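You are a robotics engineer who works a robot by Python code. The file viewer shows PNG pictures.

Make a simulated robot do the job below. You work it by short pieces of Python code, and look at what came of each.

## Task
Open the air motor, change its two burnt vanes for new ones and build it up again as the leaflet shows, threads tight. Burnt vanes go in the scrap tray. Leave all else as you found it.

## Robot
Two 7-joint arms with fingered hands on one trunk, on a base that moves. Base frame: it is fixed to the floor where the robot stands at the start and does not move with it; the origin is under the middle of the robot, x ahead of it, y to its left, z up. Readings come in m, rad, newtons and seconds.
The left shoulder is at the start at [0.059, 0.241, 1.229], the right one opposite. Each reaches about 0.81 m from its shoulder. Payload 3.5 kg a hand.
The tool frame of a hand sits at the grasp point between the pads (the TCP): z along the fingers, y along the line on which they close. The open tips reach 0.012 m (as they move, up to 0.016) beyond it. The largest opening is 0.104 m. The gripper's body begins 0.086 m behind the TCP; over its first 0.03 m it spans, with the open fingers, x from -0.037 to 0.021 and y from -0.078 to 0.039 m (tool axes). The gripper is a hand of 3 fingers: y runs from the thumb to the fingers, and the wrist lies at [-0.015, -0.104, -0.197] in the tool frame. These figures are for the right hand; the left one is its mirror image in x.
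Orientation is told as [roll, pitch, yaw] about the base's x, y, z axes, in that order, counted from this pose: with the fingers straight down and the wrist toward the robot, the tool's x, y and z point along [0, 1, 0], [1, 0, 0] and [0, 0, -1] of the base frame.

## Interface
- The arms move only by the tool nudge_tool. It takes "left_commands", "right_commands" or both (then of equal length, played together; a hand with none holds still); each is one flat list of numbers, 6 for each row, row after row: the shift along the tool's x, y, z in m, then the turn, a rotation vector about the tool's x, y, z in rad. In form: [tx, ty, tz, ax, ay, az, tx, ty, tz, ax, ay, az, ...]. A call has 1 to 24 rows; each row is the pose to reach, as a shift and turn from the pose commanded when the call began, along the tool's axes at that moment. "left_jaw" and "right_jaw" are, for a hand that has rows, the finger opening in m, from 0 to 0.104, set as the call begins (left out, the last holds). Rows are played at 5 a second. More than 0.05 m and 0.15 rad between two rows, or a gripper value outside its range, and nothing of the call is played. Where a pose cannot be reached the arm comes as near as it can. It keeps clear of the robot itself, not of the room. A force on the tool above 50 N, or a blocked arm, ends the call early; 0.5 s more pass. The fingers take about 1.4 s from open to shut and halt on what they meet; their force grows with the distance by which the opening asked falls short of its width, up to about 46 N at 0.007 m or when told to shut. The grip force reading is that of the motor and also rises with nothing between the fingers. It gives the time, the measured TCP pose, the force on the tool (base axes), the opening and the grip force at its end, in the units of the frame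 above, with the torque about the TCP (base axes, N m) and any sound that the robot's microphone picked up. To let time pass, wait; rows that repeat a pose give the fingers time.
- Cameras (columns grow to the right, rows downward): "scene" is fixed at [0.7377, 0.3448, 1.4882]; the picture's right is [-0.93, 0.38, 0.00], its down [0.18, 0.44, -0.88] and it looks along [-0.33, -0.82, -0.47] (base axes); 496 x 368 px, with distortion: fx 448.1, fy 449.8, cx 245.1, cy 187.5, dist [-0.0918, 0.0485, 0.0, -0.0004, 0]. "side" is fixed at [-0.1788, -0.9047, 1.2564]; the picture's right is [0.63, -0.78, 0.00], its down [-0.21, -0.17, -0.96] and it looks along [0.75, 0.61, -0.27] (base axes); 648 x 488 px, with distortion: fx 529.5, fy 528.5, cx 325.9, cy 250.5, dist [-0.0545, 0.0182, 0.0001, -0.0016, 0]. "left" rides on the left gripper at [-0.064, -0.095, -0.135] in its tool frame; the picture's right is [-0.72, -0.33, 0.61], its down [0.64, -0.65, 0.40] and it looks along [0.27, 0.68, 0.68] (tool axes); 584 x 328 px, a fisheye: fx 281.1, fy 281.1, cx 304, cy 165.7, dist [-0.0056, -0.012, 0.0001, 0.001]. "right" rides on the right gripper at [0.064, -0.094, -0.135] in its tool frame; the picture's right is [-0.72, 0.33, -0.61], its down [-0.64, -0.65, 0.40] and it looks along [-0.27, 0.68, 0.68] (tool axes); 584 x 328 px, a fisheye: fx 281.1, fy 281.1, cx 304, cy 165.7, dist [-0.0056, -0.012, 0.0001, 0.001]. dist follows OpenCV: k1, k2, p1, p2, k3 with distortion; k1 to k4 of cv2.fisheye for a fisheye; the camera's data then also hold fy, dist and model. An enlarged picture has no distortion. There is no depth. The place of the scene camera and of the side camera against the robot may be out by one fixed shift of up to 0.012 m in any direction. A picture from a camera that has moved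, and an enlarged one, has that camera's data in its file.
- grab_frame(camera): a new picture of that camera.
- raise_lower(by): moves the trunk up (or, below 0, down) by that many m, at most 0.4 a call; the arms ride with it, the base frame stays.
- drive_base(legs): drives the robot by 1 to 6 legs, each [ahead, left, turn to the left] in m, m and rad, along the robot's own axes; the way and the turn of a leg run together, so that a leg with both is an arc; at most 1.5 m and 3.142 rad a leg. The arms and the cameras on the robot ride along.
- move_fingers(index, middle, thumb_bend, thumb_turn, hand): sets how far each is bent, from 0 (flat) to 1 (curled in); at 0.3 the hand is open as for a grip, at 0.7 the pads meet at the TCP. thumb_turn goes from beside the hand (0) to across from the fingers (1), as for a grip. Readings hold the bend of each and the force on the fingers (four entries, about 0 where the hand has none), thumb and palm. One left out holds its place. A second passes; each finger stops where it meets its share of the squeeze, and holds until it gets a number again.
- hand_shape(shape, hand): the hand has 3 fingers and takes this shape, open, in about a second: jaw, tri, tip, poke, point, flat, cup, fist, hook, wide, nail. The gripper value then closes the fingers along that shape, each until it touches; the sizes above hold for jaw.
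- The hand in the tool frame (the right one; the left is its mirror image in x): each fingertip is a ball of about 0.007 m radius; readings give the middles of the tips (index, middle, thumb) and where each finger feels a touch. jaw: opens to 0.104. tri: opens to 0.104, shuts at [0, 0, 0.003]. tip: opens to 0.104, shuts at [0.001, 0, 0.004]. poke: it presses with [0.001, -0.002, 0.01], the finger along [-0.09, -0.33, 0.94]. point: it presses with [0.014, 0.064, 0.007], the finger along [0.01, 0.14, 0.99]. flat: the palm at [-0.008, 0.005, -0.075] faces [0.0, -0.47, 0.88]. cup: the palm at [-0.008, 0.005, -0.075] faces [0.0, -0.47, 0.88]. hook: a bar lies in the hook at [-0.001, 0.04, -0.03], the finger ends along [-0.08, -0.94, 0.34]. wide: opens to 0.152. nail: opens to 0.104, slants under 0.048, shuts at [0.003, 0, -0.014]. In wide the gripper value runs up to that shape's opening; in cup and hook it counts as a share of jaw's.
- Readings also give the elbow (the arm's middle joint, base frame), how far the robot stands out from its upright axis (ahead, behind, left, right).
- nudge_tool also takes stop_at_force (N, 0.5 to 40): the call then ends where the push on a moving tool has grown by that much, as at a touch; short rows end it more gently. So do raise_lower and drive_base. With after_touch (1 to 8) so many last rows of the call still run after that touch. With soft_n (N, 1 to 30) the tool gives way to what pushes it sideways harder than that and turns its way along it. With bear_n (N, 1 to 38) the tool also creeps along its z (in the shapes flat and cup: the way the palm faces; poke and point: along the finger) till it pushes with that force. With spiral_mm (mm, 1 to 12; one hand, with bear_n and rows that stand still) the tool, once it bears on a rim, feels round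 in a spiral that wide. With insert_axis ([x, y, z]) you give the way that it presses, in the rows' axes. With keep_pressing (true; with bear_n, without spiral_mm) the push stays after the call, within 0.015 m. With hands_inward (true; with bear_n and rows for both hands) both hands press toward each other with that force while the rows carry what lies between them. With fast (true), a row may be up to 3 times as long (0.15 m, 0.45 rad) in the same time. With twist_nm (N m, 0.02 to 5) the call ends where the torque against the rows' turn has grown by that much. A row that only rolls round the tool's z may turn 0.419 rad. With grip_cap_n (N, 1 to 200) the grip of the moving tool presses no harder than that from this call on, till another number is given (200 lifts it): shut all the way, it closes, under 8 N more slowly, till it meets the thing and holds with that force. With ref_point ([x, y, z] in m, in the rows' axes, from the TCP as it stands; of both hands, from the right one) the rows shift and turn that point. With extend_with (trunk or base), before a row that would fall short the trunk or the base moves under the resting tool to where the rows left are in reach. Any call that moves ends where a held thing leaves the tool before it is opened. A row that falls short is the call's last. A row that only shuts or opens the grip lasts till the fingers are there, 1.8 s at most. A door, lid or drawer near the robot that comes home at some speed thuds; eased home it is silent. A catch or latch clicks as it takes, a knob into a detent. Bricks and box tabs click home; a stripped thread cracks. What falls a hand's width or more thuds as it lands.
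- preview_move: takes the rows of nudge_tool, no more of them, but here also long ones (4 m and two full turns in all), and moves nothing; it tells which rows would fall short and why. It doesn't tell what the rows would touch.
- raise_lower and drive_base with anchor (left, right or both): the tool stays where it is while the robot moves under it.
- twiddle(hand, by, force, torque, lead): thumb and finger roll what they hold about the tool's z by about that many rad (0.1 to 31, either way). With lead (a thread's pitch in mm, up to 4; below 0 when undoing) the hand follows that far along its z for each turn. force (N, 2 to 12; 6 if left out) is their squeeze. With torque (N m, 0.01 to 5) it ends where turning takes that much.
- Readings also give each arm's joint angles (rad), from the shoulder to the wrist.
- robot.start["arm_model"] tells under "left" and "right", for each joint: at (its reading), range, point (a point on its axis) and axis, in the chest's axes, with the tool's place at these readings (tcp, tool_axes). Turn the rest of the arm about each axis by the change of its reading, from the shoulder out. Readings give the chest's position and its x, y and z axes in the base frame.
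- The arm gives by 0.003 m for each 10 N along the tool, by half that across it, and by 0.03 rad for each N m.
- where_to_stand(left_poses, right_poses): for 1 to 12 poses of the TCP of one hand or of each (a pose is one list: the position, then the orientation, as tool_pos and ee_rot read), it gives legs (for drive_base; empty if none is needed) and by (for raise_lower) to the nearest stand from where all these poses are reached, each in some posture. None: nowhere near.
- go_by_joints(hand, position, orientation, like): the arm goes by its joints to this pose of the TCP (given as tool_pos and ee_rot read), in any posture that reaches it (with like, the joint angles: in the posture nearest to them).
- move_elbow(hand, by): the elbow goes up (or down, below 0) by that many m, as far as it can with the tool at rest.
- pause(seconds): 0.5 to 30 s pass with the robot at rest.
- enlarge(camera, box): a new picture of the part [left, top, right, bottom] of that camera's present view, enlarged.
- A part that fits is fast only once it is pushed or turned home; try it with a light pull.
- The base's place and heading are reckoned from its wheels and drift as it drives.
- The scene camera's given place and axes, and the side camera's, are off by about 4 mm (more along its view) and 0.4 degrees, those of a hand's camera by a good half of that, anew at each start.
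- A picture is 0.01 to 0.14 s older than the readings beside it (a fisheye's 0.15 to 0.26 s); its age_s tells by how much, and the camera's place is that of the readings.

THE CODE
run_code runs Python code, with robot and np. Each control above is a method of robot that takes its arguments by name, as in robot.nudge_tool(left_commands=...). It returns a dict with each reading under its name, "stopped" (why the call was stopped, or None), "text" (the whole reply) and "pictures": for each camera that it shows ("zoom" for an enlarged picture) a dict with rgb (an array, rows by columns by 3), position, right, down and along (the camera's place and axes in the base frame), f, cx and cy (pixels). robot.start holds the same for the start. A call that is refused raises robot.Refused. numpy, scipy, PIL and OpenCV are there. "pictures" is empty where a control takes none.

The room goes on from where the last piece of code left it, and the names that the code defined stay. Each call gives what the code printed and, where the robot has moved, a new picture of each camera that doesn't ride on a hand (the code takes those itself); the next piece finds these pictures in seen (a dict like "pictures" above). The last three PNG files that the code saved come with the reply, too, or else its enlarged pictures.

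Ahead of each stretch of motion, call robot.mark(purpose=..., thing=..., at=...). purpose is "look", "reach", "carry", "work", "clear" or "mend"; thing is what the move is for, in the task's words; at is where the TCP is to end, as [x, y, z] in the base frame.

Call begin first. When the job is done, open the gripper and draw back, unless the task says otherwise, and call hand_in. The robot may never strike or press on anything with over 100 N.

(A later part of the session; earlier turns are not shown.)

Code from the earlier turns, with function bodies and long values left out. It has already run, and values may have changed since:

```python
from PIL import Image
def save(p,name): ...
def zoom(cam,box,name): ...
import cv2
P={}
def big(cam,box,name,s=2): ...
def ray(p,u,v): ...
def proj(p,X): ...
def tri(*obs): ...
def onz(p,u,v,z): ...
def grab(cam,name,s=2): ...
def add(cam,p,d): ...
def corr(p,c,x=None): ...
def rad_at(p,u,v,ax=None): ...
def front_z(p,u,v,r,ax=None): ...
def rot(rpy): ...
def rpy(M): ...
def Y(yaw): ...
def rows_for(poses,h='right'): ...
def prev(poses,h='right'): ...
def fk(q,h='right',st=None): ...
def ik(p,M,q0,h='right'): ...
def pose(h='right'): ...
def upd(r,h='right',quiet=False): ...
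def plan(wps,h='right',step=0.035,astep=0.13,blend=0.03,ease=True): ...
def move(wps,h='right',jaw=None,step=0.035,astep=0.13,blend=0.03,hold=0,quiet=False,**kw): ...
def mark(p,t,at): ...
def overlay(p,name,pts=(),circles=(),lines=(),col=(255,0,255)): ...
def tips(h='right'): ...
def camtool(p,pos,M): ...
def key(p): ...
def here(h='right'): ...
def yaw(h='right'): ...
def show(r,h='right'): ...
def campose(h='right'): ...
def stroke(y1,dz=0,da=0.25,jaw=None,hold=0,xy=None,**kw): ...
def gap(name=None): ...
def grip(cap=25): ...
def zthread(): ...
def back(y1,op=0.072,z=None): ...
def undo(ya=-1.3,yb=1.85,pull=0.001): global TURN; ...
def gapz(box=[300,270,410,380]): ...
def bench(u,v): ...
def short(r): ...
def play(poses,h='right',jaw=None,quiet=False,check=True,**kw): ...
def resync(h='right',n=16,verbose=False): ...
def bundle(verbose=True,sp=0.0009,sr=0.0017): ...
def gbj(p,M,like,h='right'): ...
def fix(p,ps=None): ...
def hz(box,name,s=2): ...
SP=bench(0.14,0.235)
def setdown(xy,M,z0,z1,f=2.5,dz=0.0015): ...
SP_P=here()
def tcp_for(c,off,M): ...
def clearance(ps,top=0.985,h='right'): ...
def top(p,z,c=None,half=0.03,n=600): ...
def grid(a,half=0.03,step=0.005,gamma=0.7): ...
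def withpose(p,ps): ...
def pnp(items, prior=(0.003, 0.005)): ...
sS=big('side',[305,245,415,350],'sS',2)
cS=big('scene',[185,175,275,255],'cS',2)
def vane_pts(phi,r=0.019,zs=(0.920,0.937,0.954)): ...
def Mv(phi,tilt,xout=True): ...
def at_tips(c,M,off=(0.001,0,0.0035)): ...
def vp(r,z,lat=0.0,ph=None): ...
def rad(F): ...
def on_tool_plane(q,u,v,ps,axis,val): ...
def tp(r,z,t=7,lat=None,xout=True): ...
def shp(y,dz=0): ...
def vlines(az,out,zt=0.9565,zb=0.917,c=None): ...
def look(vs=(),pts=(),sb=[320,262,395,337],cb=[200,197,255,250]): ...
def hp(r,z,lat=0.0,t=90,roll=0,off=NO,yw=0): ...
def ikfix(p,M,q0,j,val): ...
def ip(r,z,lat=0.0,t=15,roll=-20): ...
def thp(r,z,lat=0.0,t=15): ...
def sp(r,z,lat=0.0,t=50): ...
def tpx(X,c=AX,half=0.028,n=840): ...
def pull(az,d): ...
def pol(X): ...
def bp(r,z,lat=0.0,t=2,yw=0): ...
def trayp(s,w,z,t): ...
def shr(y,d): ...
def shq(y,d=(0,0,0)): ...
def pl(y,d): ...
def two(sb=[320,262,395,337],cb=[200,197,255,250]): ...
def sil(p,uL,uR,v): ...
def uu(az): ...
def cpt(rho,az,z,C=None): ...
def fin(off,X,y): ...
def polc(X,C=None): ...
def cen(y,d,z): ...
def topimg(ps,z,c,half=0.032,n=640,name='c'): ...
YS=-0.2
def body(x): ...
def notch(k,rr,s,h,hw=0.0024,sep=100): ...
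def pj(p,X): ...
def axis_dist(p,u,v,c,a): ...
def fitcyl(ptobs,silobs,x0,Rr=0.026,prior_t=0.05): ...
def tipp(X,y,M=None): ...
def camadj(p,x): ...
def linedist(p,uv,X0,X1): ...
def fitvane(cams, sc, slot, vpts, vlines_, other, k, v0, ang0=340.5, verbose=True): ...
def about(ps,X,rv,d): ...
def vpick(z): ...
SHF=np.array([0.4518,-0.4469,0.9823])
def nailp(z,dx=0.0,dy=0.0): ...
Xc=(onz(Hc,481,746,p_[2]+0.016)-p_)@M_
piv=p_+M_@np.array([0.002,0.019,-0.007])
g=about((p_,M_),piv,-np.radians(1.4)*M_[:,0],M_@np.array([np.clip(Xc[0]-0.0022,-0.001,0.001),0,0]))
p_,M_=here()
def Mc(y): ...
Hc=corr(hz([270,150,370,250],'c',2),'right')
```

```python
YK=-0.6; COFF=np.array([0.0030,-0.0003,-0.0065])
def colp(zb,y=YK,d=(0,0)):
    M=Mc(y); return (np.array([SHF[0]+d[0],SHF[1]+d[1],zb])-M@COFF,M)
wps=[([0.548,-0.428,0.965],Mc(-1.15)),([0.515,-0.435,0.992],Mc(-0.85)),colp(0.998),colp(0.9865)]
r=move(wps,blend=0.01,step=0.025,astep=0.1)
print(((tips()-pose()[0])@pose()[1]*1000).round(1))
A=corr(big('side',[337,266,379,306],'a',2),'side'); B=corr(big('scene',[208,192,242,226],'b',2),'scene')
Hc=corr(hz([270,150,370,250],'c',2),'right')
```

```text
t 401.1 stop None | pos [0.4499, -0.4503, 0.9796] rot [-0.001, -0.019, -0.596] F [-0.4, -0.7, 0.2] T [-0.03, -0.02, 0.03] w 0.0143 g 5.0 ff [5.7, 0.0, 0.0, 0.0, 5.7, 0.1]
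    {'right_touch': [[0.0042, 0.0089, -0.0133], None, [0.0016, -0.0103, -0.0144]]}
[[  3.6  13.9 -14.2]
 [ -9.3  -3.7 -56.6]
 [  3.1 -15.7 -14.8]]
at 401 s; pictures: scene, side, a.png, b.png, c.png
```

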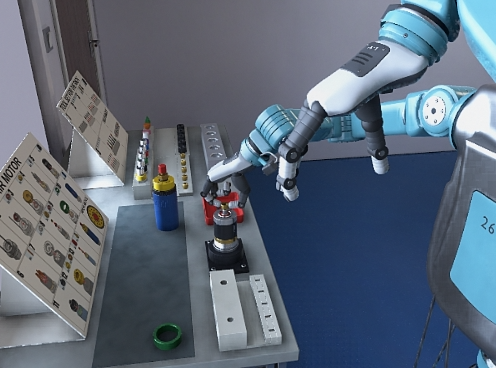

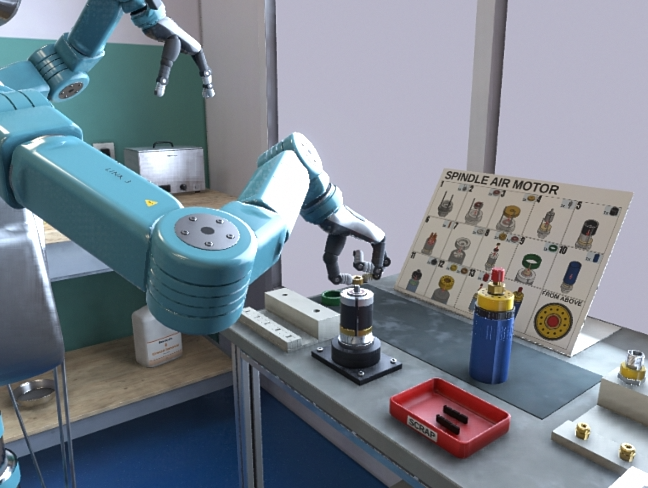

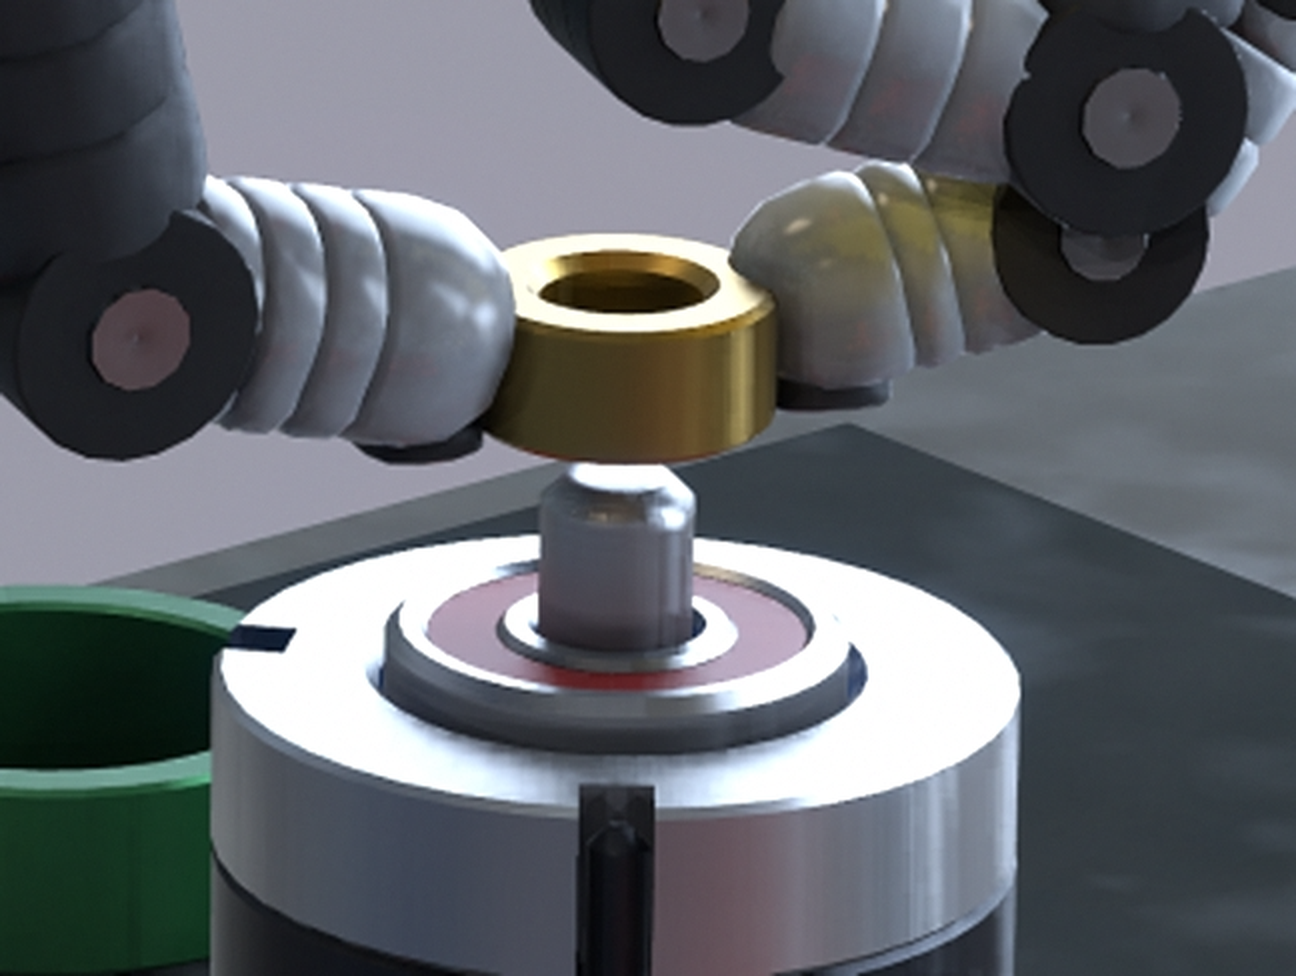

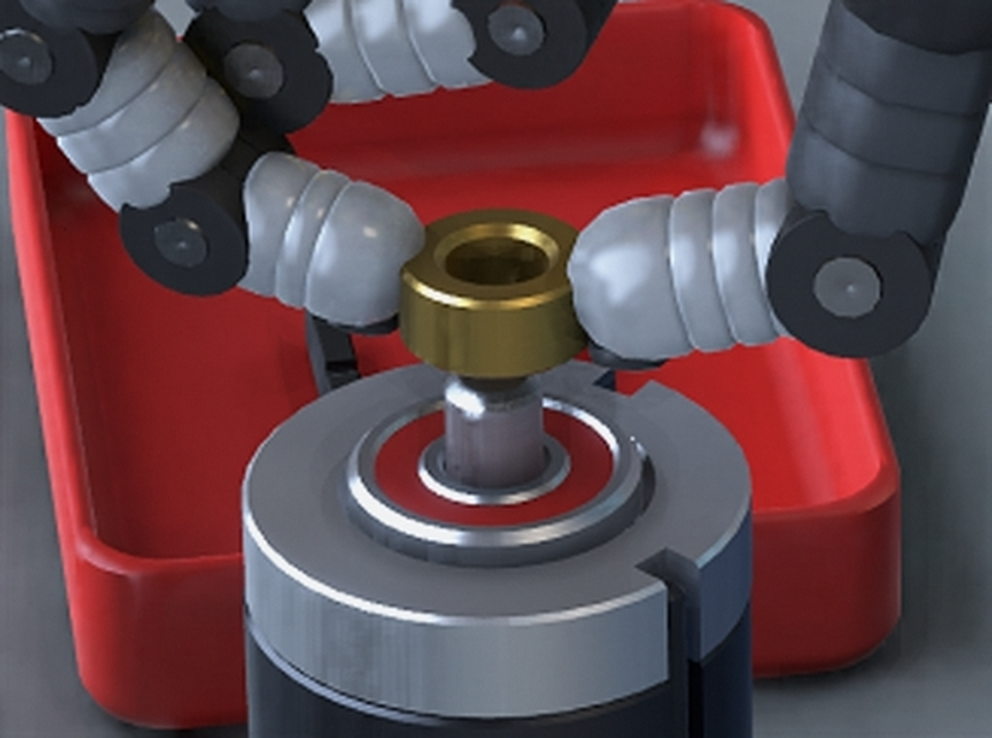

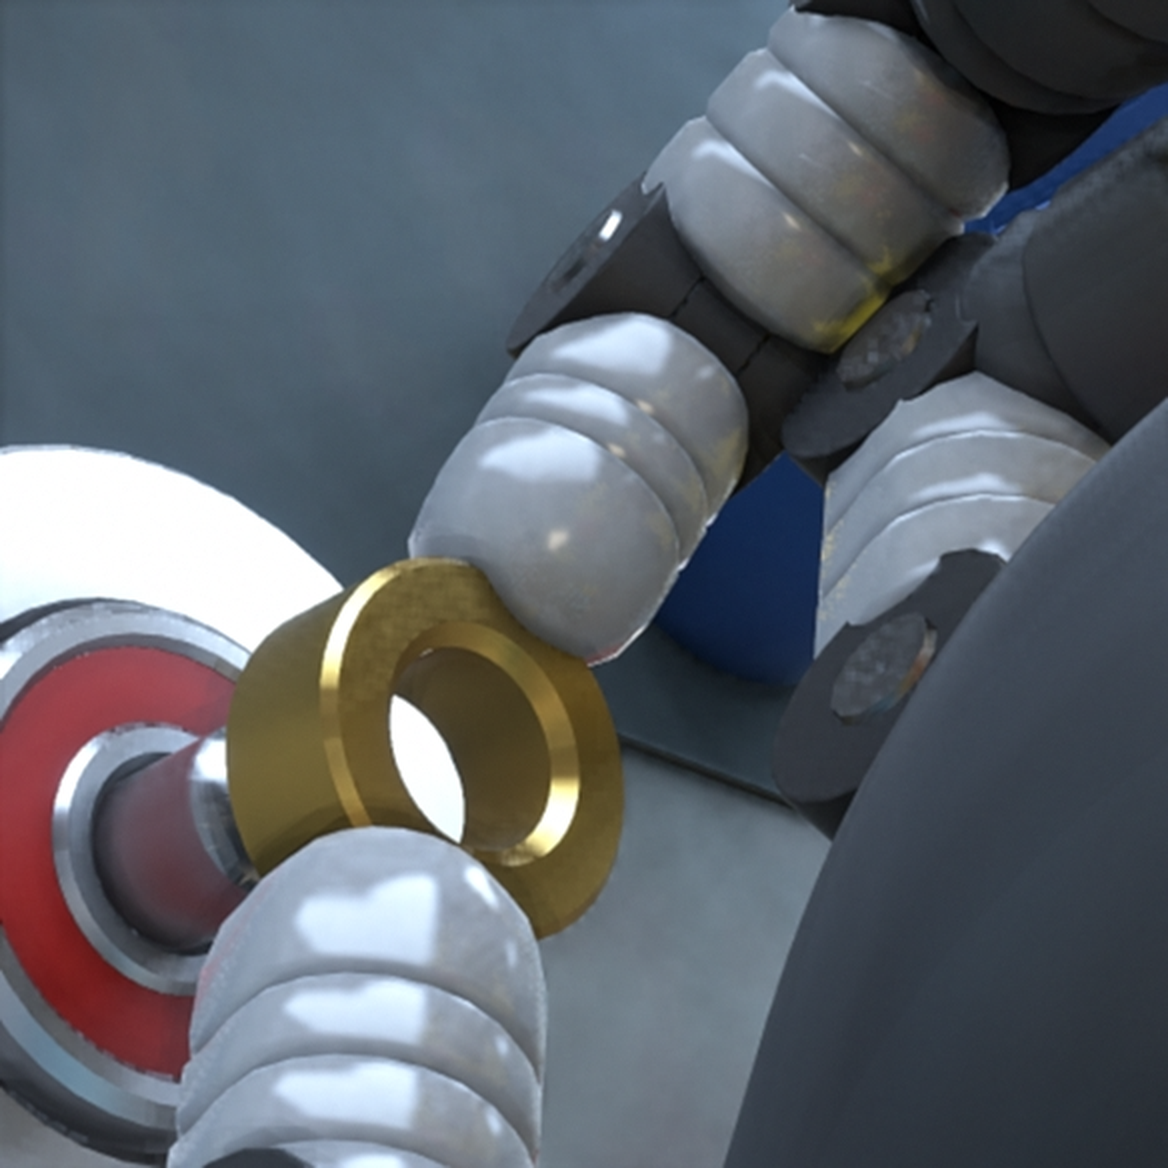

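```python
ct,e=tri((A,624,281),(B,496,252)); st,e2=tri((A,618,476),(B,493,374)); print(ct,e,st,e2)
d=(st-ct); d[2]=0; print(d*1000)
p_,M_=here(); p_=p_+np.clip(d,-0.0015,0.0015)
drop=ct[2]-0.981; print(drop)
r=play([(p_+[0,0,-dz],M_) for dz in (0.0015,0.0035,0.0055,0.0075,0.0095)],stop_at_force=3)
print(((tips()-pose()[0])@pose()[1]*1000).round(1))
A=corr(big('side',[337,266,379,306],'a',2),'side'); B=corr(big('scene',[208,192,242,226],'b',2),'scene')
```

```text
[ 0.4506 -0.448   0.996 ] [0.0001, 0.0001] [ 0.4515 -0.4471  0.9824] [0.0001, 0.0001]
[0.9509 0.8791 0.    ]
0.01502389642687385
t 402.5 stop None | pos [0.4521, -0.449, 0.9708] rot [-0.001, -0.017, -0.597] F [-0.7, 0.0, -0.8] T [0.01, 0.0, 0.05] w 0.0143 g 5.0 ff [6.1, 0.0, 0.0, 0.0, 6.1, 0.0]
    {'right_touch': [[0.0031, 0.0094, -0.0128], None, [0.002, -0.0102, -0.0143]]}
[[  3.6  13.9 -14.2]
 [ -9.3  -3.7 -56.6]
 [  3.1 -15.7 -14.8]]
at 402 s; pictures: scene, side, a.png, b.png
```

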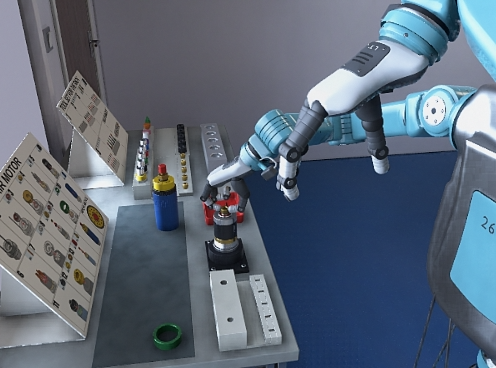

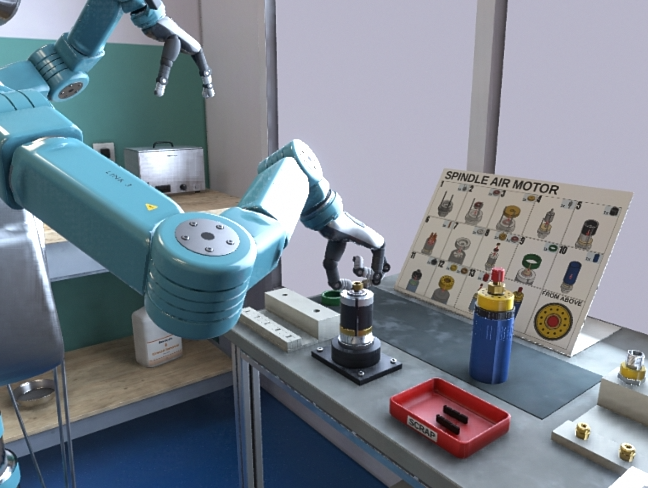

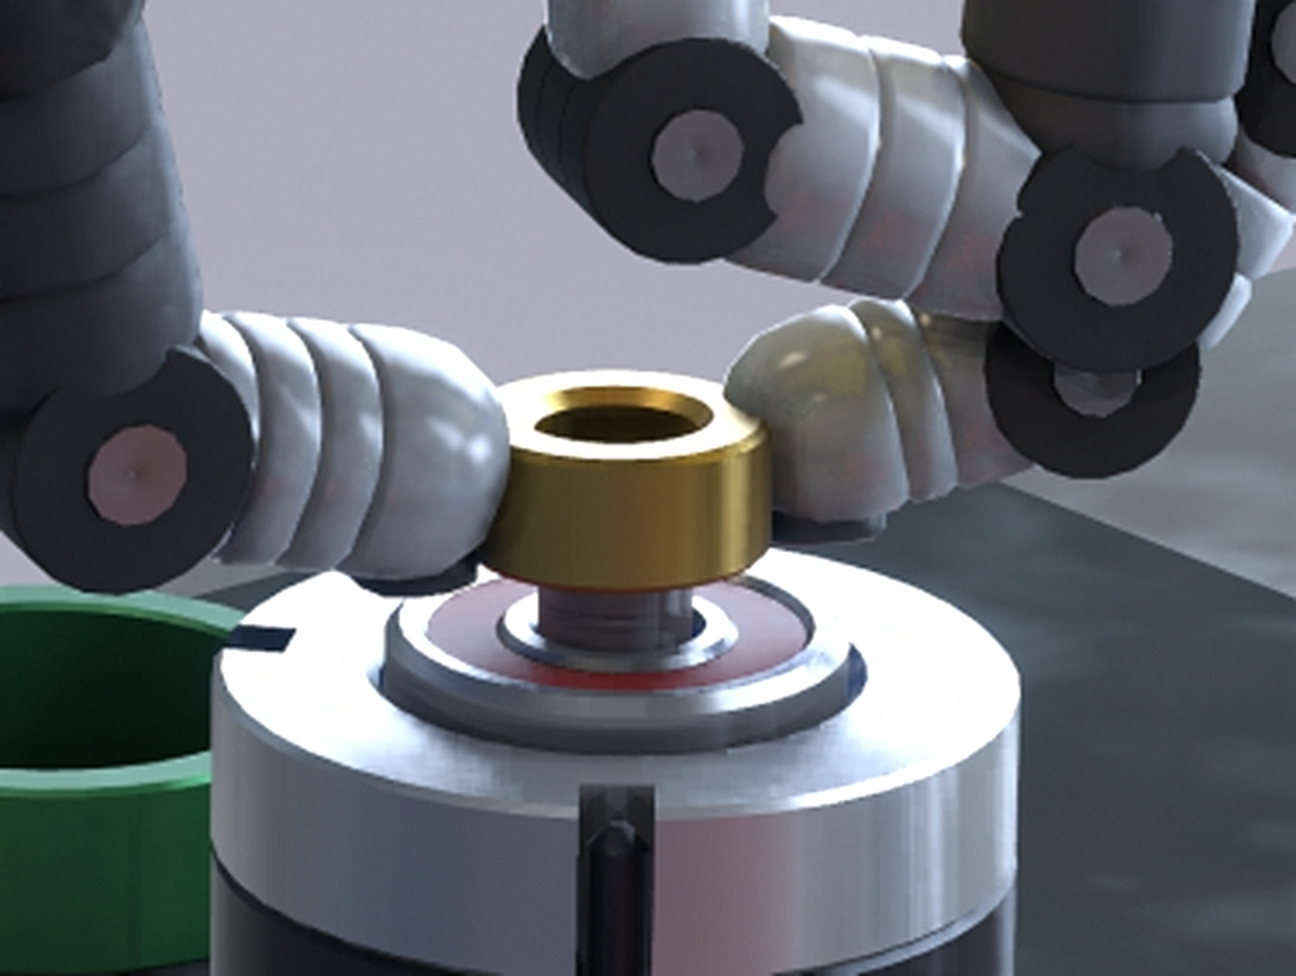

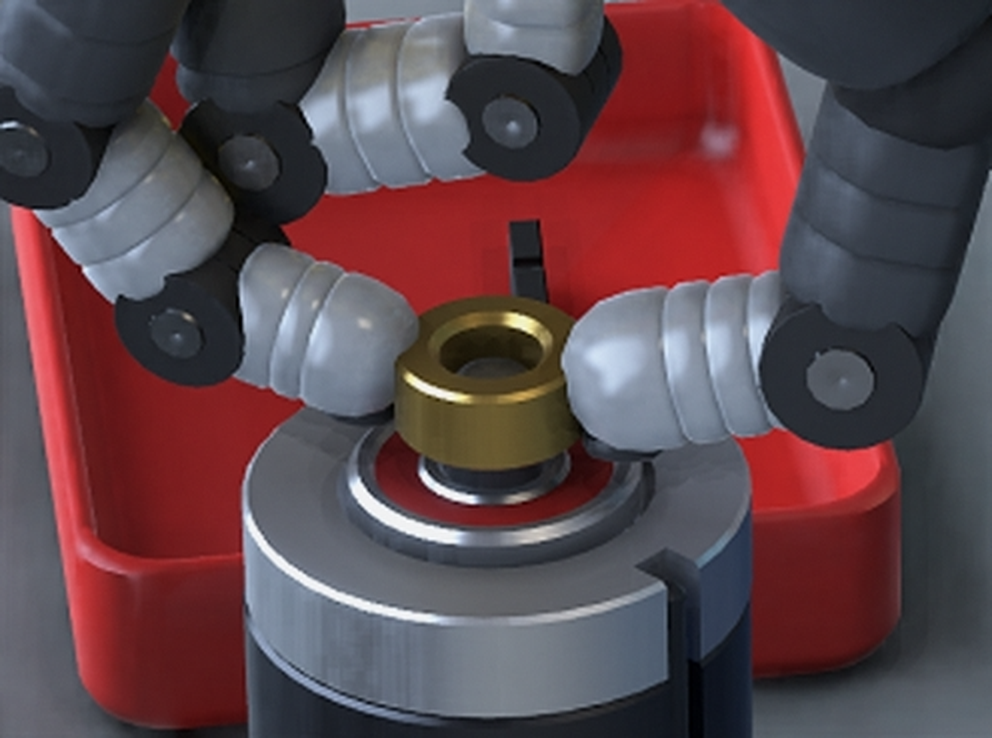

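```python
mark('work','brass collar',[0.452,-0.449,0.964])
p_,M_=here()
r=play([(p_+[0,0,-dz],M_) for dz in (0.002,0.004,0.0055,0.007,0.0085)],stop_at_force=4)
print(((tips()-pose()[0])@pose()[1]*1000).round(1))
A=corr(big('side',[337,266,379,306],'a',2),'side'); B=corr(big('scene',[208,192,242,226],'b',2),'scene')
```

```text
t 404.1 stop stopped in row 5 (right hand): the force on the tool changed by as much as was asked; the commanded pose now lies on the row's line, as far along as the tool got | pos [0.4518, -0.4493, 0.9654] rot [-0.001, -0.017, -0.596] F [-0.5, -0.8, 0.4] T [-0.01, 0.01, 0.04] w 0.0142 g 5.0 ff [6.5, 0.0, 0.0, 0.0, 7.2, 0.0]
    {'right_touch': [[0.0023, 0.0092, -0.0132], None, [0.0012, -0.0115, -0.014]], 'stopped in row 5 (right hand)': "the force on the tool changed by as much as was asked; the commanded pose now lies on the row's line, as far along as the tool got"}
   cmd (array([ 0.4517, -0.449 ,  0.9653]), array([-0.0008, -0.0184, -0.5976]))
[[  3.6  13.9 -14.2]
 [ -9.3  -3.7 -56.6]
 [  2.3 -16.2 -14.8]]
at 404 s; pictures: scene, side, a.png, b.png
```

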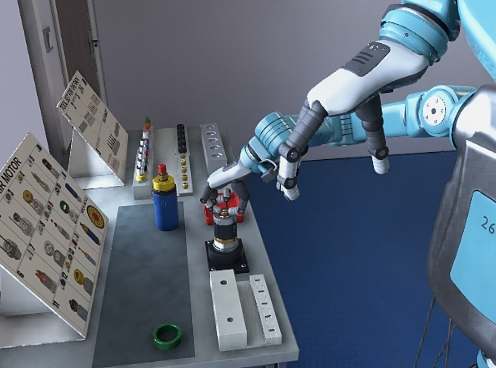

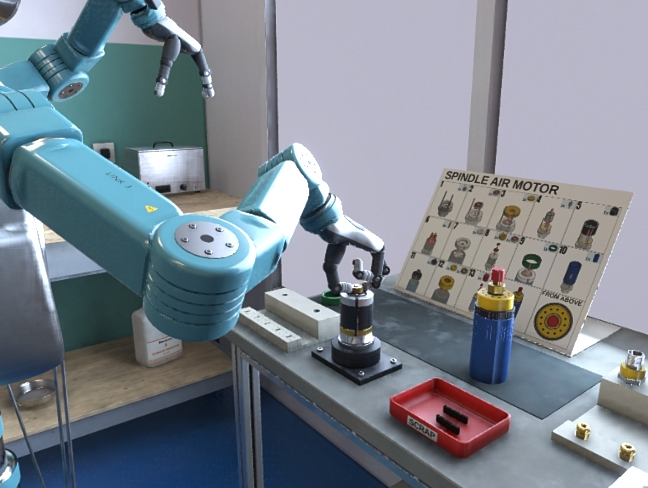

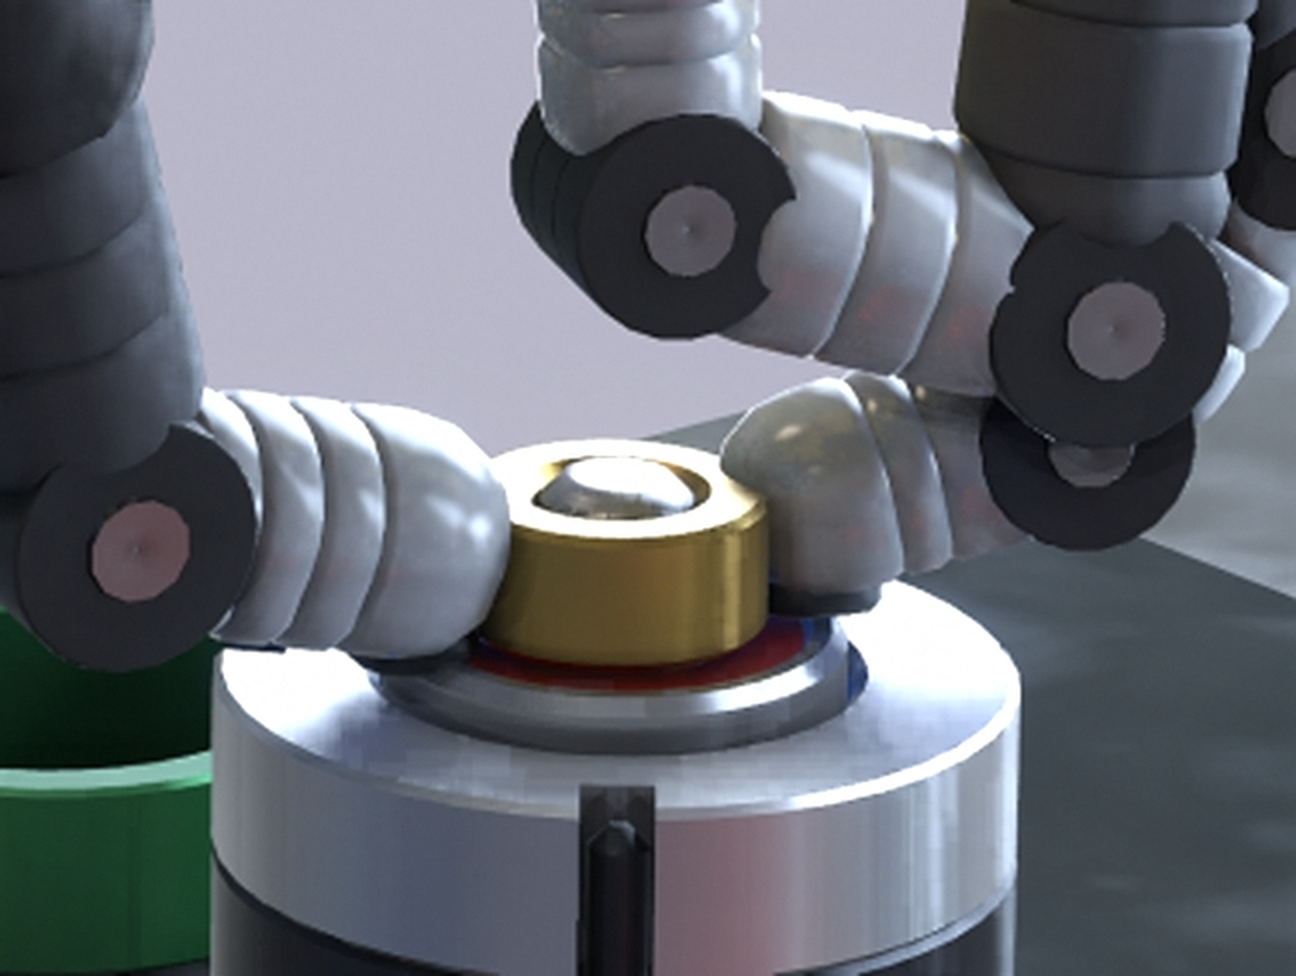

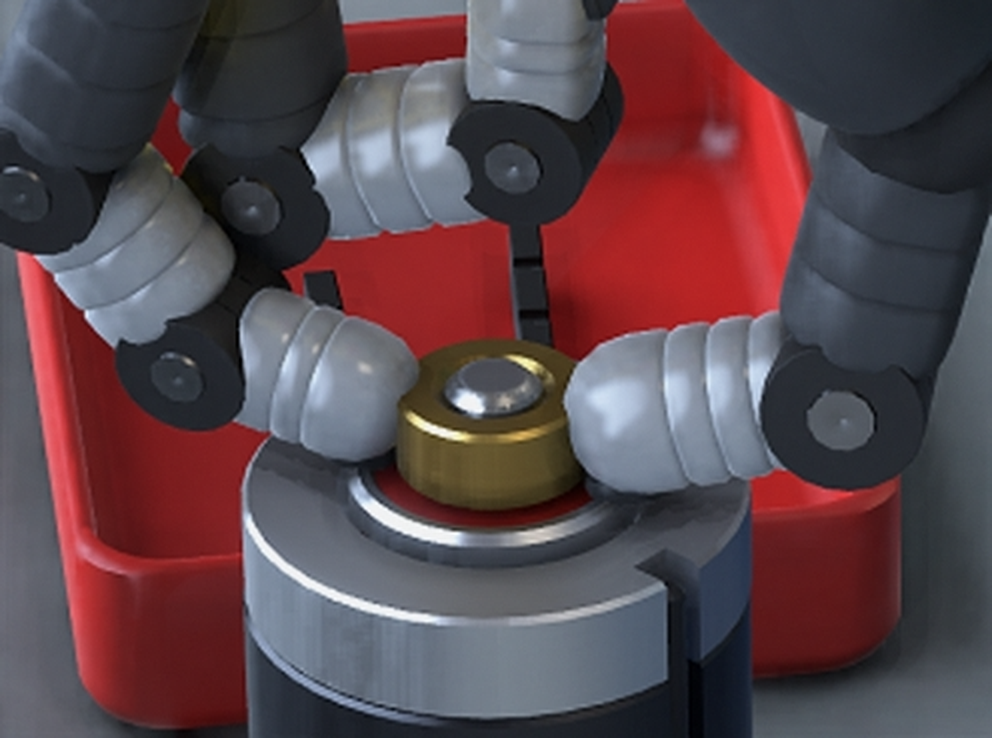

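```python
print('collar top',tri((A,617,487),(B,494,387)))
for k,v in P.items():
    try: print(k,v['rgb'].shape,np.round(v['position'],2),round(v['f']),end=' | ')
    except Exception as ex: pass
print()
def reproj(src,dst):
    # view src (same camera centre) in dst's frame
    h,w=dst['rgb'].shape[:2]; s=dst.get('s',1)
    u,v=np.meshgrid(np.arange(w*s),np.arange(h*s))
    uu_=(u+0.5)/s-0.5; vv_=(v+0.5)/s-0.5
    D=np.array(dst['along'])+((uu_-dst['cx'])/dst['f'])[...,None]*np.array(dst['right'])+((vv_-dst['cy'])/dst['f'])[...,None]*np.array(dst['down'])
    z=D@np.array(src['along']); mx=D@np.array(src['right'])/z*src['f']+src['cx']; my=D@np.array(src['down'])/z*src['f']+src['cy']
    return cv2.remap(src['rgb'],mx.astype(np.float32),my.astype(np.float32),cv2.INTER_CUBIC)
for nm in ('sS','cS','sG','cG','sH','sN','sE','sF'):
    o=globals()[nm]
    if isinstance(o,dict): print(nm,o['rgb'].shape,round(o['f']),np.round(o['position'],3))
Image.fromarray(reproj(sS,A)).save('a.png'); Image.fromarray(reproj(cS,B)).save('b.png')
```

```text
collar top (array([ 0.4518, -0.4466,  0.9813]), [0.0001, 0.0001])
sA (488, 648, 3) [-0.18 -0.9   1.26] 3171 | cA (369, 496, 3) [0.74 0.34 1.49] 1376 | cB (369, 496, 3) [0.74 0.34 1.49] 1413 | sB (488, 648, 3) [-0.18 -0.9   1.26] 2850 | sC (488, 648, 3) [-0.18 -0.9   1.26] 3102 | sD (488, 648, 3) [-0.18 -0.9   1.26] 1192 | r0 (328, 584, 3) [ 0.24 -0.28  1.36] 281 | l0 (328, 584, 3) [ 0.39 -0.07  1.42] 281 | rA (584, 584, 3) [ 0.24 -0.28  1.36] 944 | rB (584, 584, 3) [ 0.24 -0.28  1.36] 1119 | lA (584, 584, 3) [ 0.39 -0.07  1.42] 608 | h1 (488, 648, 3) [-0.18 -0.9   1.26] 1793 | h2 (369, 496, 3) [0.74 0.34 1.49] 769 | r1 (328, 584, 3) [ 0.45 -0.33  1.23] 281 | rC (584, 584, 3) [ 0.45 -0.33  1.23] 752 | sE (488, 648, 3) [-0.18 -0.9   1.26]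 1972 | cE (369, 496, 3) [0.74 0.34 1.49] 1652 | rD (584, 584, 3) [ 0.45 -0.33  1.23] 301 | rE (584, 584, 3) [ 0.45 -0.33  1.23] 804 | sF (488, 648, 3) [-0.18 -0.9   1.26] 2448 | cF (369, 496, 3) [0.74 0.34 1.49] 2666 | rF (584, 584, 3) [ 0.42 -0.56  1.14] 841 | sG (488, 648, 3) [-0.18 -0.9   1.26] 1143 | sH (488, 648, 3) [-0.18 -0.9   1.26] 3102 | cG (369, 496, 3) [0.74 0.34 1.49] 1180 | sS (488, 648, 3) [-0.18 -0.9   1.26] 2444 | cS (369, 496, 3) [0.74 0.34 1.49] 2066 | rS (584, 584, 3) [ 0.37 -0.36  1.16] 864 | sS1 (488, 648, 3) [-0.18 -0.9   1.26] 3211 | rV (584, 584, 3) [ 0.37 -0.36  1.15] 1419 | sV (488, 648, 3) [-0.18 -0.9   1.26] 3666 | cV (369, 496, 3) [0.74 0.34 1.49] 3121 | rW (584, 584, 3) [ 0.37 -0.36  1.15] 425 | sN (488, 648, 3) [-0.18 -0.9   1.26] 7331 | sT (488, 648, 3) [-0.18 -0.9   1.26] 2854 | rT (584, 584, 3) [ 0.37 -0.53  1.12] 1209 | sT2 (488, 648, 3) [-0.18 -0.9   1.26] 3425 | rT2 (584, 584, 3) [ 0.44 -0.28  1.05] 1222 | a (488, 648, 3) [-0.18 -0.9   1.26] 6428 | b (369, 496, 3) [0.74 0.34 1.49] 4878 | c (584, 584, 3) [ 0.41 -0.34  1.12] 1568 | a0 (488, 648, 3) [-0.18 -0.9   1.26] 7141 | c.png (584, 584, 3) [ 0.38 -0.51  1.09] 645 | a.png (369, 496, 3) [0.74 0.34 1.49] 5172 | b.png (488, 648, 3) [-0.18 -0.9   1.26] 7968 | 
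sS (488, 648, 3) 2444 [-0.179 -0.905  1.256]
cS (369, 496, 3) 2066 [0.738 0.345 1.488]
sG (488, 648, 3) 1143 [-0.179 -0.905  1.256]
cG (369, 496, 3) 1180 [0.738 0.345 1.488]
sH (488, 648, 3) 3102 [-0.179 -0.905  1.256]
sN (488, 648, 3) 7331 [-0.179 -0.905  1.256]
sE (488, 648, 3) 1972 [-0.179 -0.905  1.256]
sF (488, 648, 3) 2448 [-0.179 -0.905  1.256]
at 404 s; pictures: a.png, b.png
```

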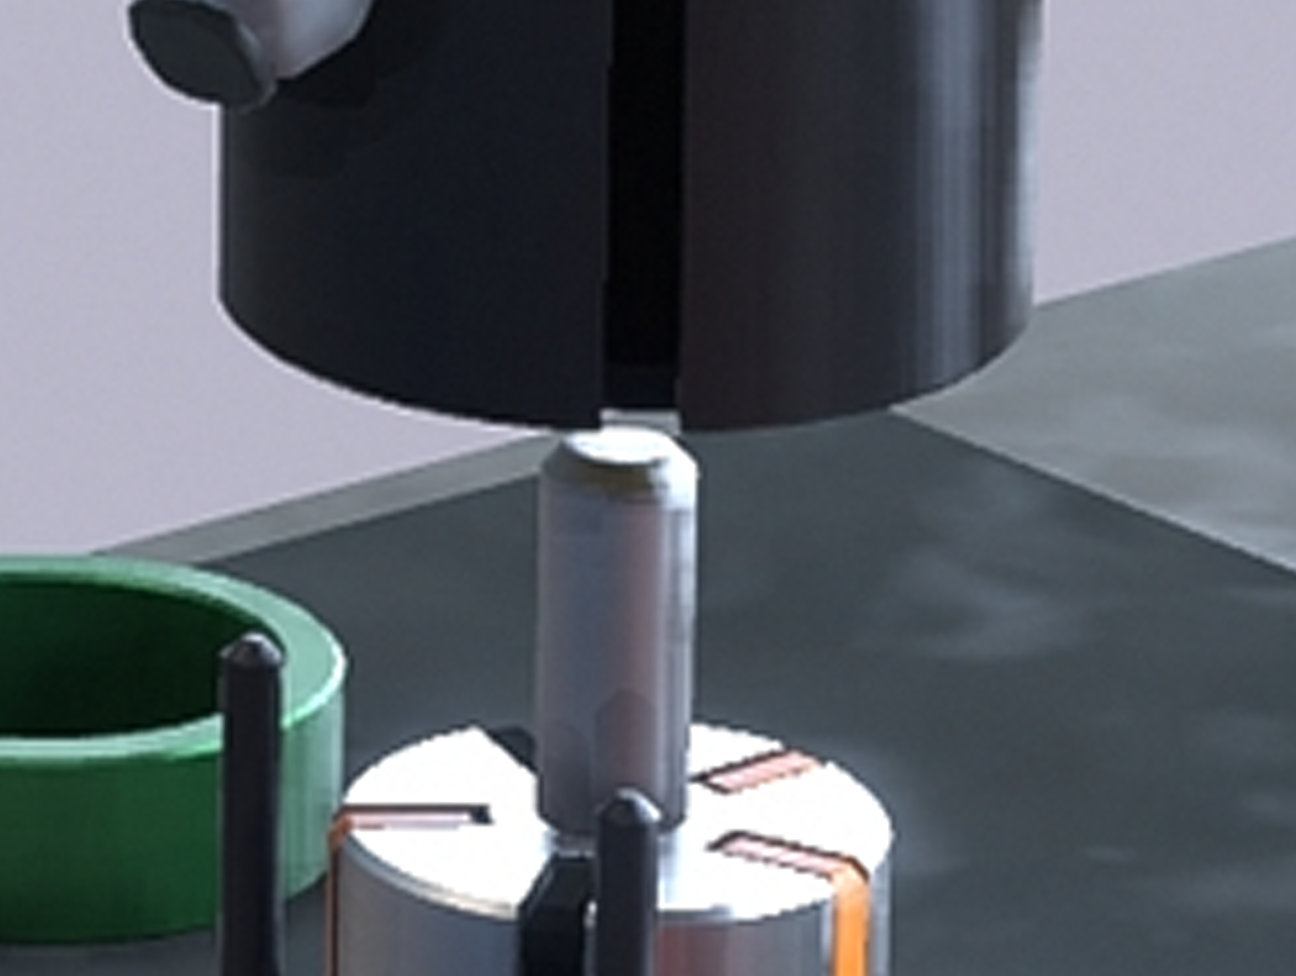

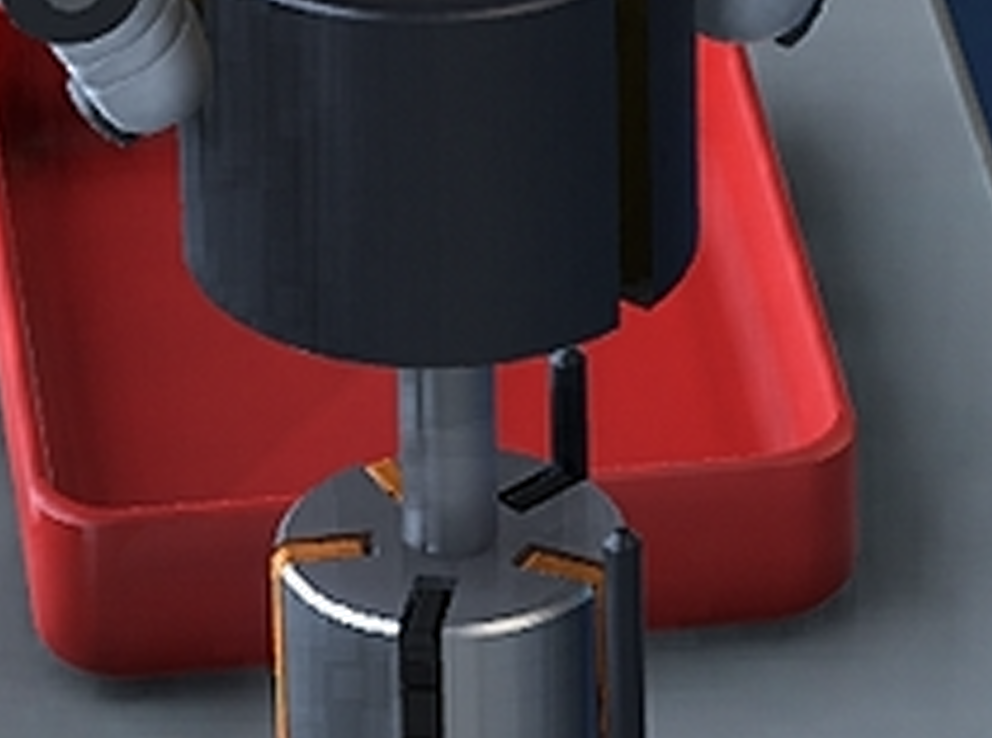

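```python
mark('clear','brass collar',[0.46,-0.44,0.995])
p_,M_=here()
r=play([(p_,M_)],jaw=0.030)
sp0=SP_P[0].copy(); print(SP_P[0],SP)
mark('reach','green spacer ring',list(sp0))
r=move([(p_+[0,0,0.03],M_),([0.51,-0.395,0.998],Y(-0.45)),([0.59,-0.305,0.96],Y(-0.27))],blend=0.012)
A=corr(big('side',[315,272,380,322],'a',2),'side'); B=corr(big('scene',[145,315,192,357],'b',2),'scene')
Image.fromarray(P['sS1']['rgb']).resize((1296,976),Image.LANCZOS).save('c.png')
```

```text
t 405.6 stop None | pos [0.4519, -0.4493, 0.9652] rot [-0.001, -0.017, -0.597] F [-0.14, 0.06, 0.58] T [0.02, 0.0, 0.01] w 0.0305 g 0.0 ff [0.0, 0.1, 0.0, 0.0, 0.1, 0.0]
[ 0.6426 -0.2504  0.8642] [ 0.6426 -0.2504]
t 407.8 stop None | pos [0.5899, -0.303, 0.9608] rot [0.002, -0.001, -0.275] F [0.2, 0.1, 0.1] T [0.0, 0.0, -0.02] w 0.0304 g 0.2 ff [0.0, 0.1, 0.1, 0.0, 0.0, 0.1]
at 408 s; pictures: scene, side, a.png, b.png, c.png
```

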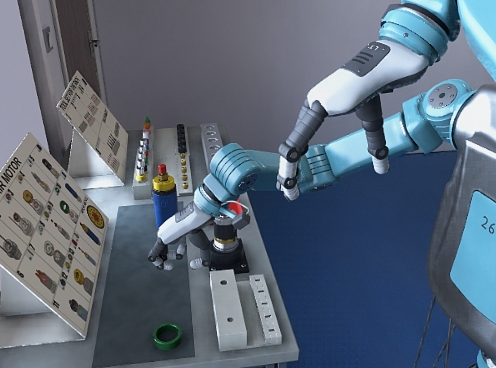

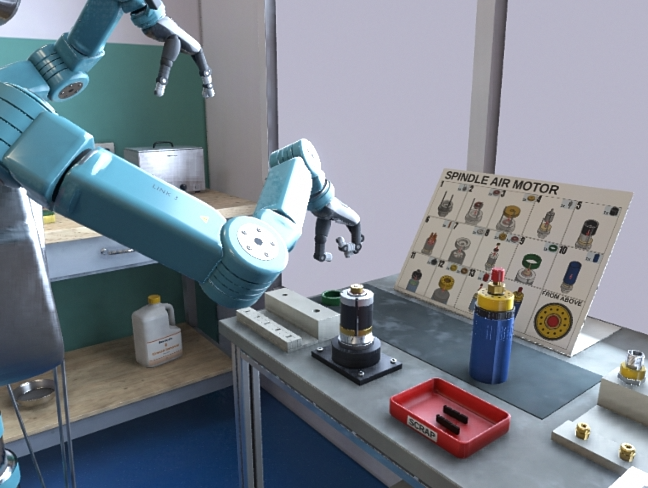

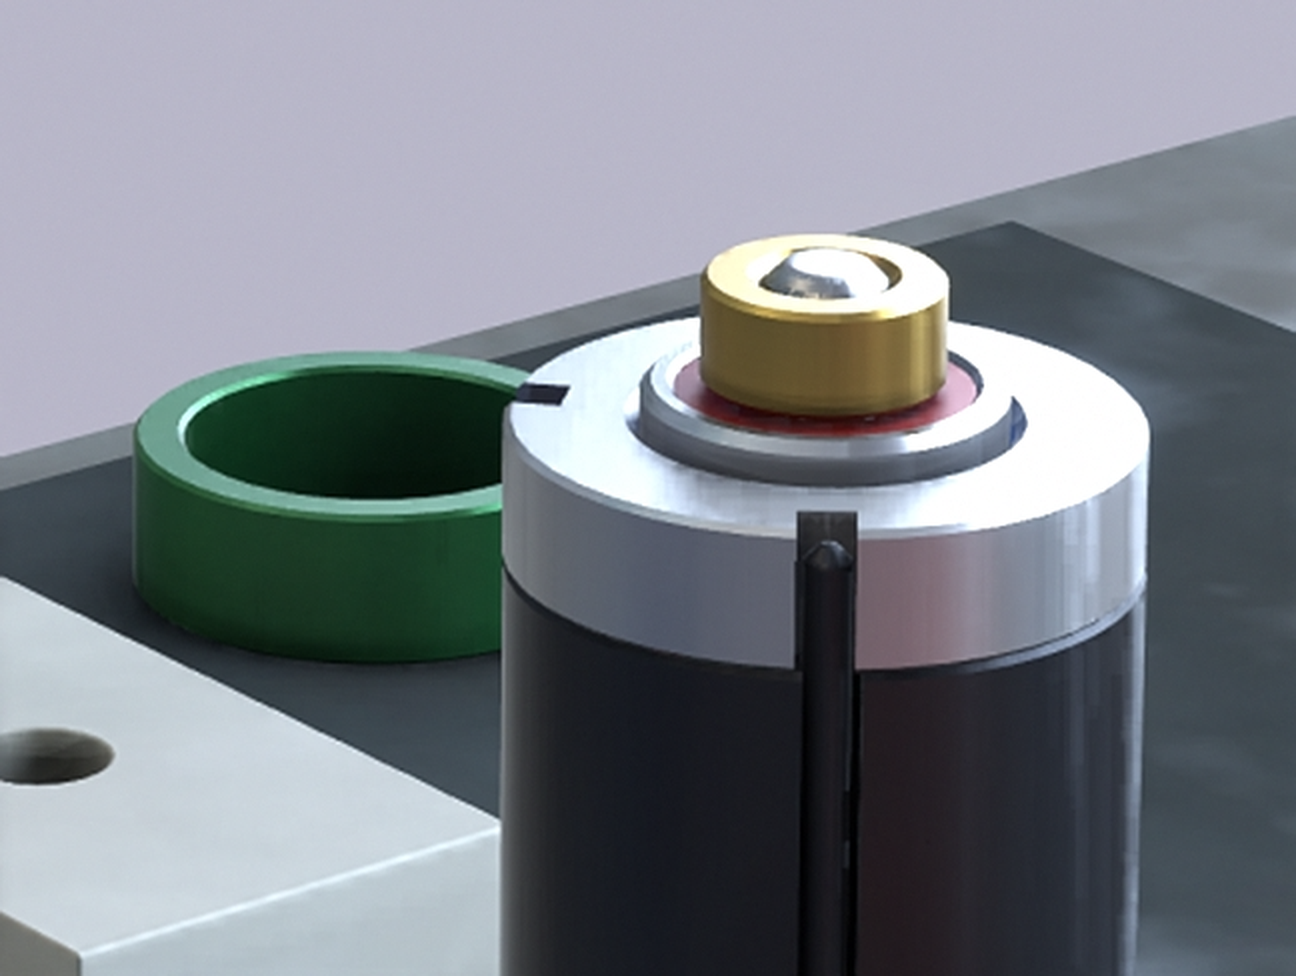

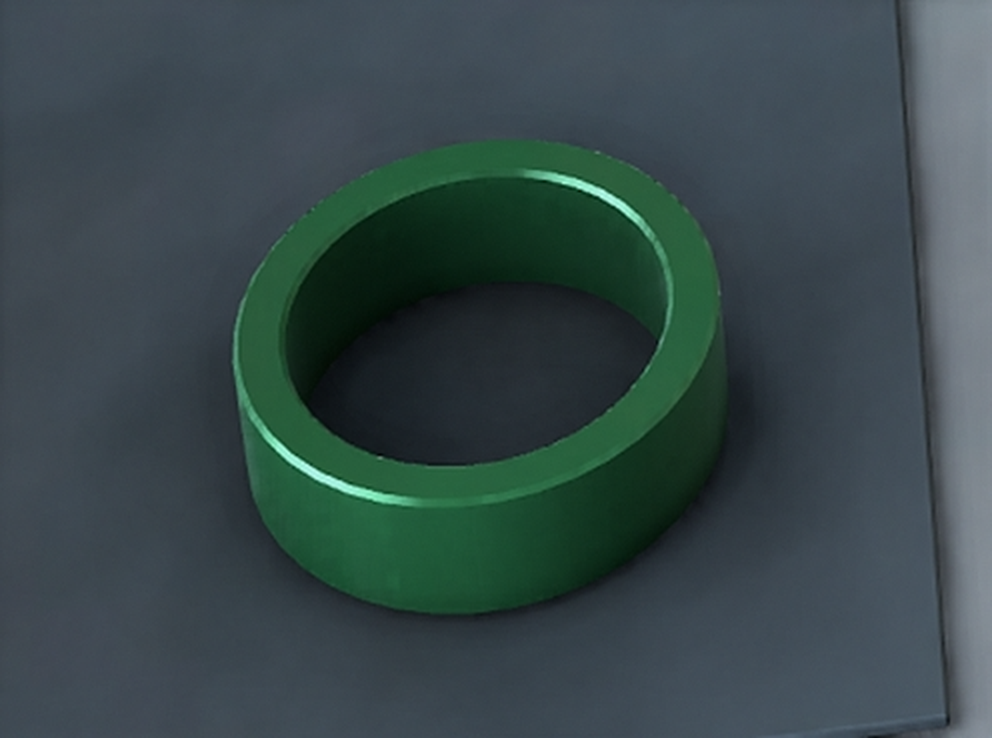

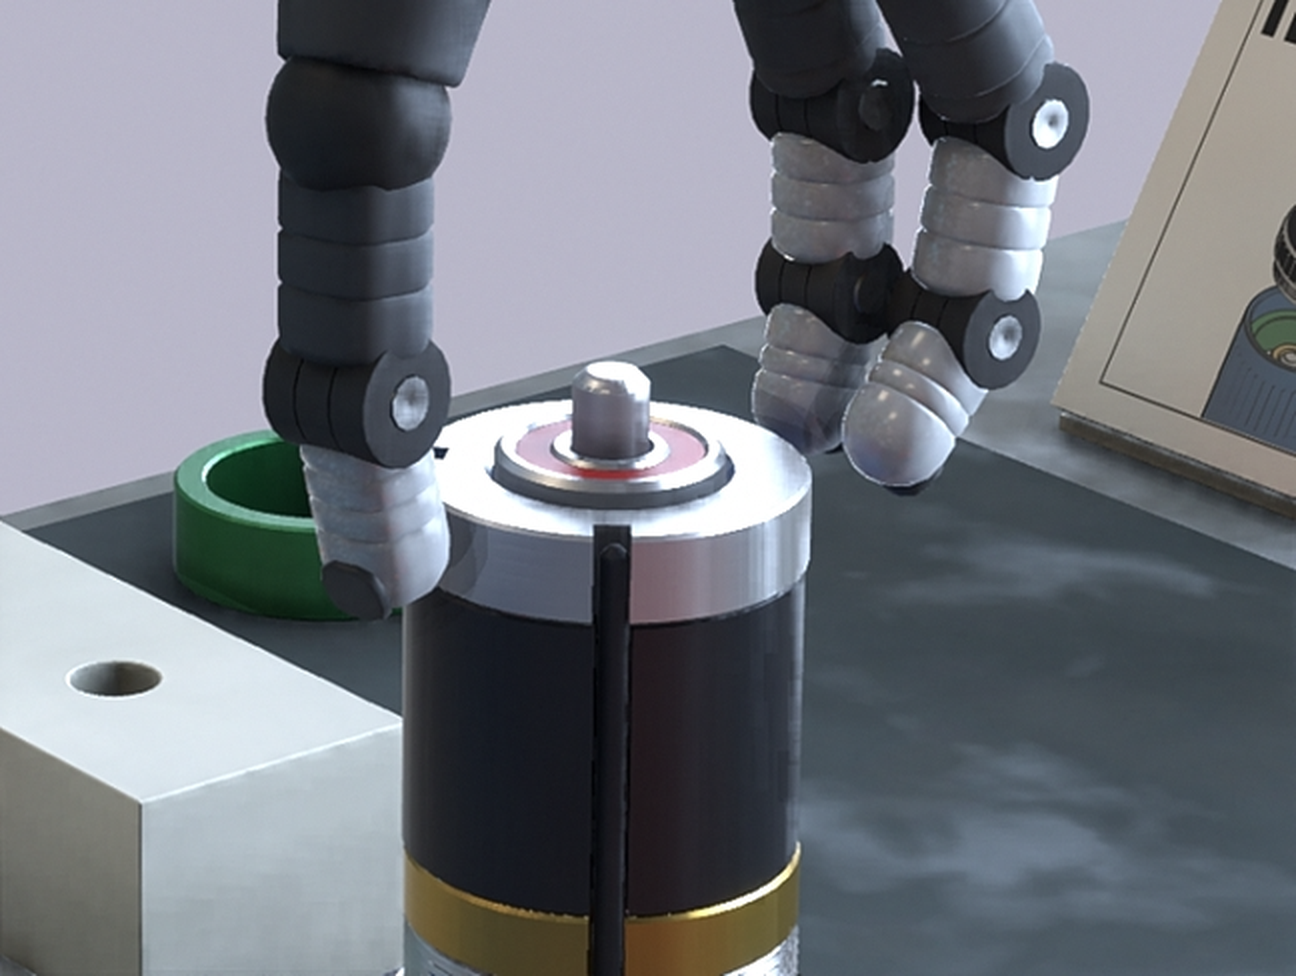

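```python
print('collar top z',onz(A,826,273,0.981))
s1=onz(B,477,319,0.868); print(s1,tri((A,372,433),(B,477,319)))
sg=s1-Y(YS)@np.array([-0.0012,-0.0015,0]); print(sg)
r=upd(robot.hand_shape(shape='jaw',hand='right'))
r=move([([sg[0]-0.006,sg[1]-0.006,0.925],Y(YS)),([sg[0],sg[1],0.897],Y(YS)),([sg[0],sg[1],0.878],Y(YS))],jaw=0.067,blend=0.015)
r=play([([sg[0],sg[1],z],Y(YS)) for z in (0.871,0.8675,0.866)],stop_at_force=2.5)
print(tips())
B=corr(big('scene',[135,295,200,357],'b',2),'scene')
```

```text
collar top z [ 0.4525 -0.4461  0.981 ]
[ 0.6403 -0.2505  0.868 ] (array([ 0.6403, -0.2513,  0.8673]), [0.0002, 0.0002])
[ 0.642  -0.2496  0.868 ]
t 408.7 stop None | pos [0.5897, -0.3033, 0.9608] rot [0.002, -0.001, -0.275] F [0.3, 0.1, 1.2] T [-0.02, -0.01, 0.0] w 0.0943 g 0.0 ff [0.1, 0.0, 0.0, 0.1, 0.1, 0.0]
t 410.3 stop None | pos [0.6435, -0.25, 0.8761] rot [-0.004, 0.0, -0.201] F [0.2, 0.0, -0.2] T [0.01, 0.0, -0.02] w 0.0679 g 0.1 ff [0.0, 0.0, 0.0, 0.0, 0.1, 0.0]
t 411.3 stop None | pos [0.6436, -0.2505, 0.8654] rot [-0.004, -0.001, -0.202] F [0.3, 0.4, 0.0] T [-0.01, -0.03, -0.01] w 0.0679 g 0.0 ff [0.0, 0.0, 0.1, 0.0, 0.0, 0.1]
[[ 0.6845 -0.2525  0.8623]
 [ 0.6814 -0.2695  0.8617]
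 [ 0.6019 -0.2423  0.8625]]
at 411 s; pictures: scene, side, b.png
```

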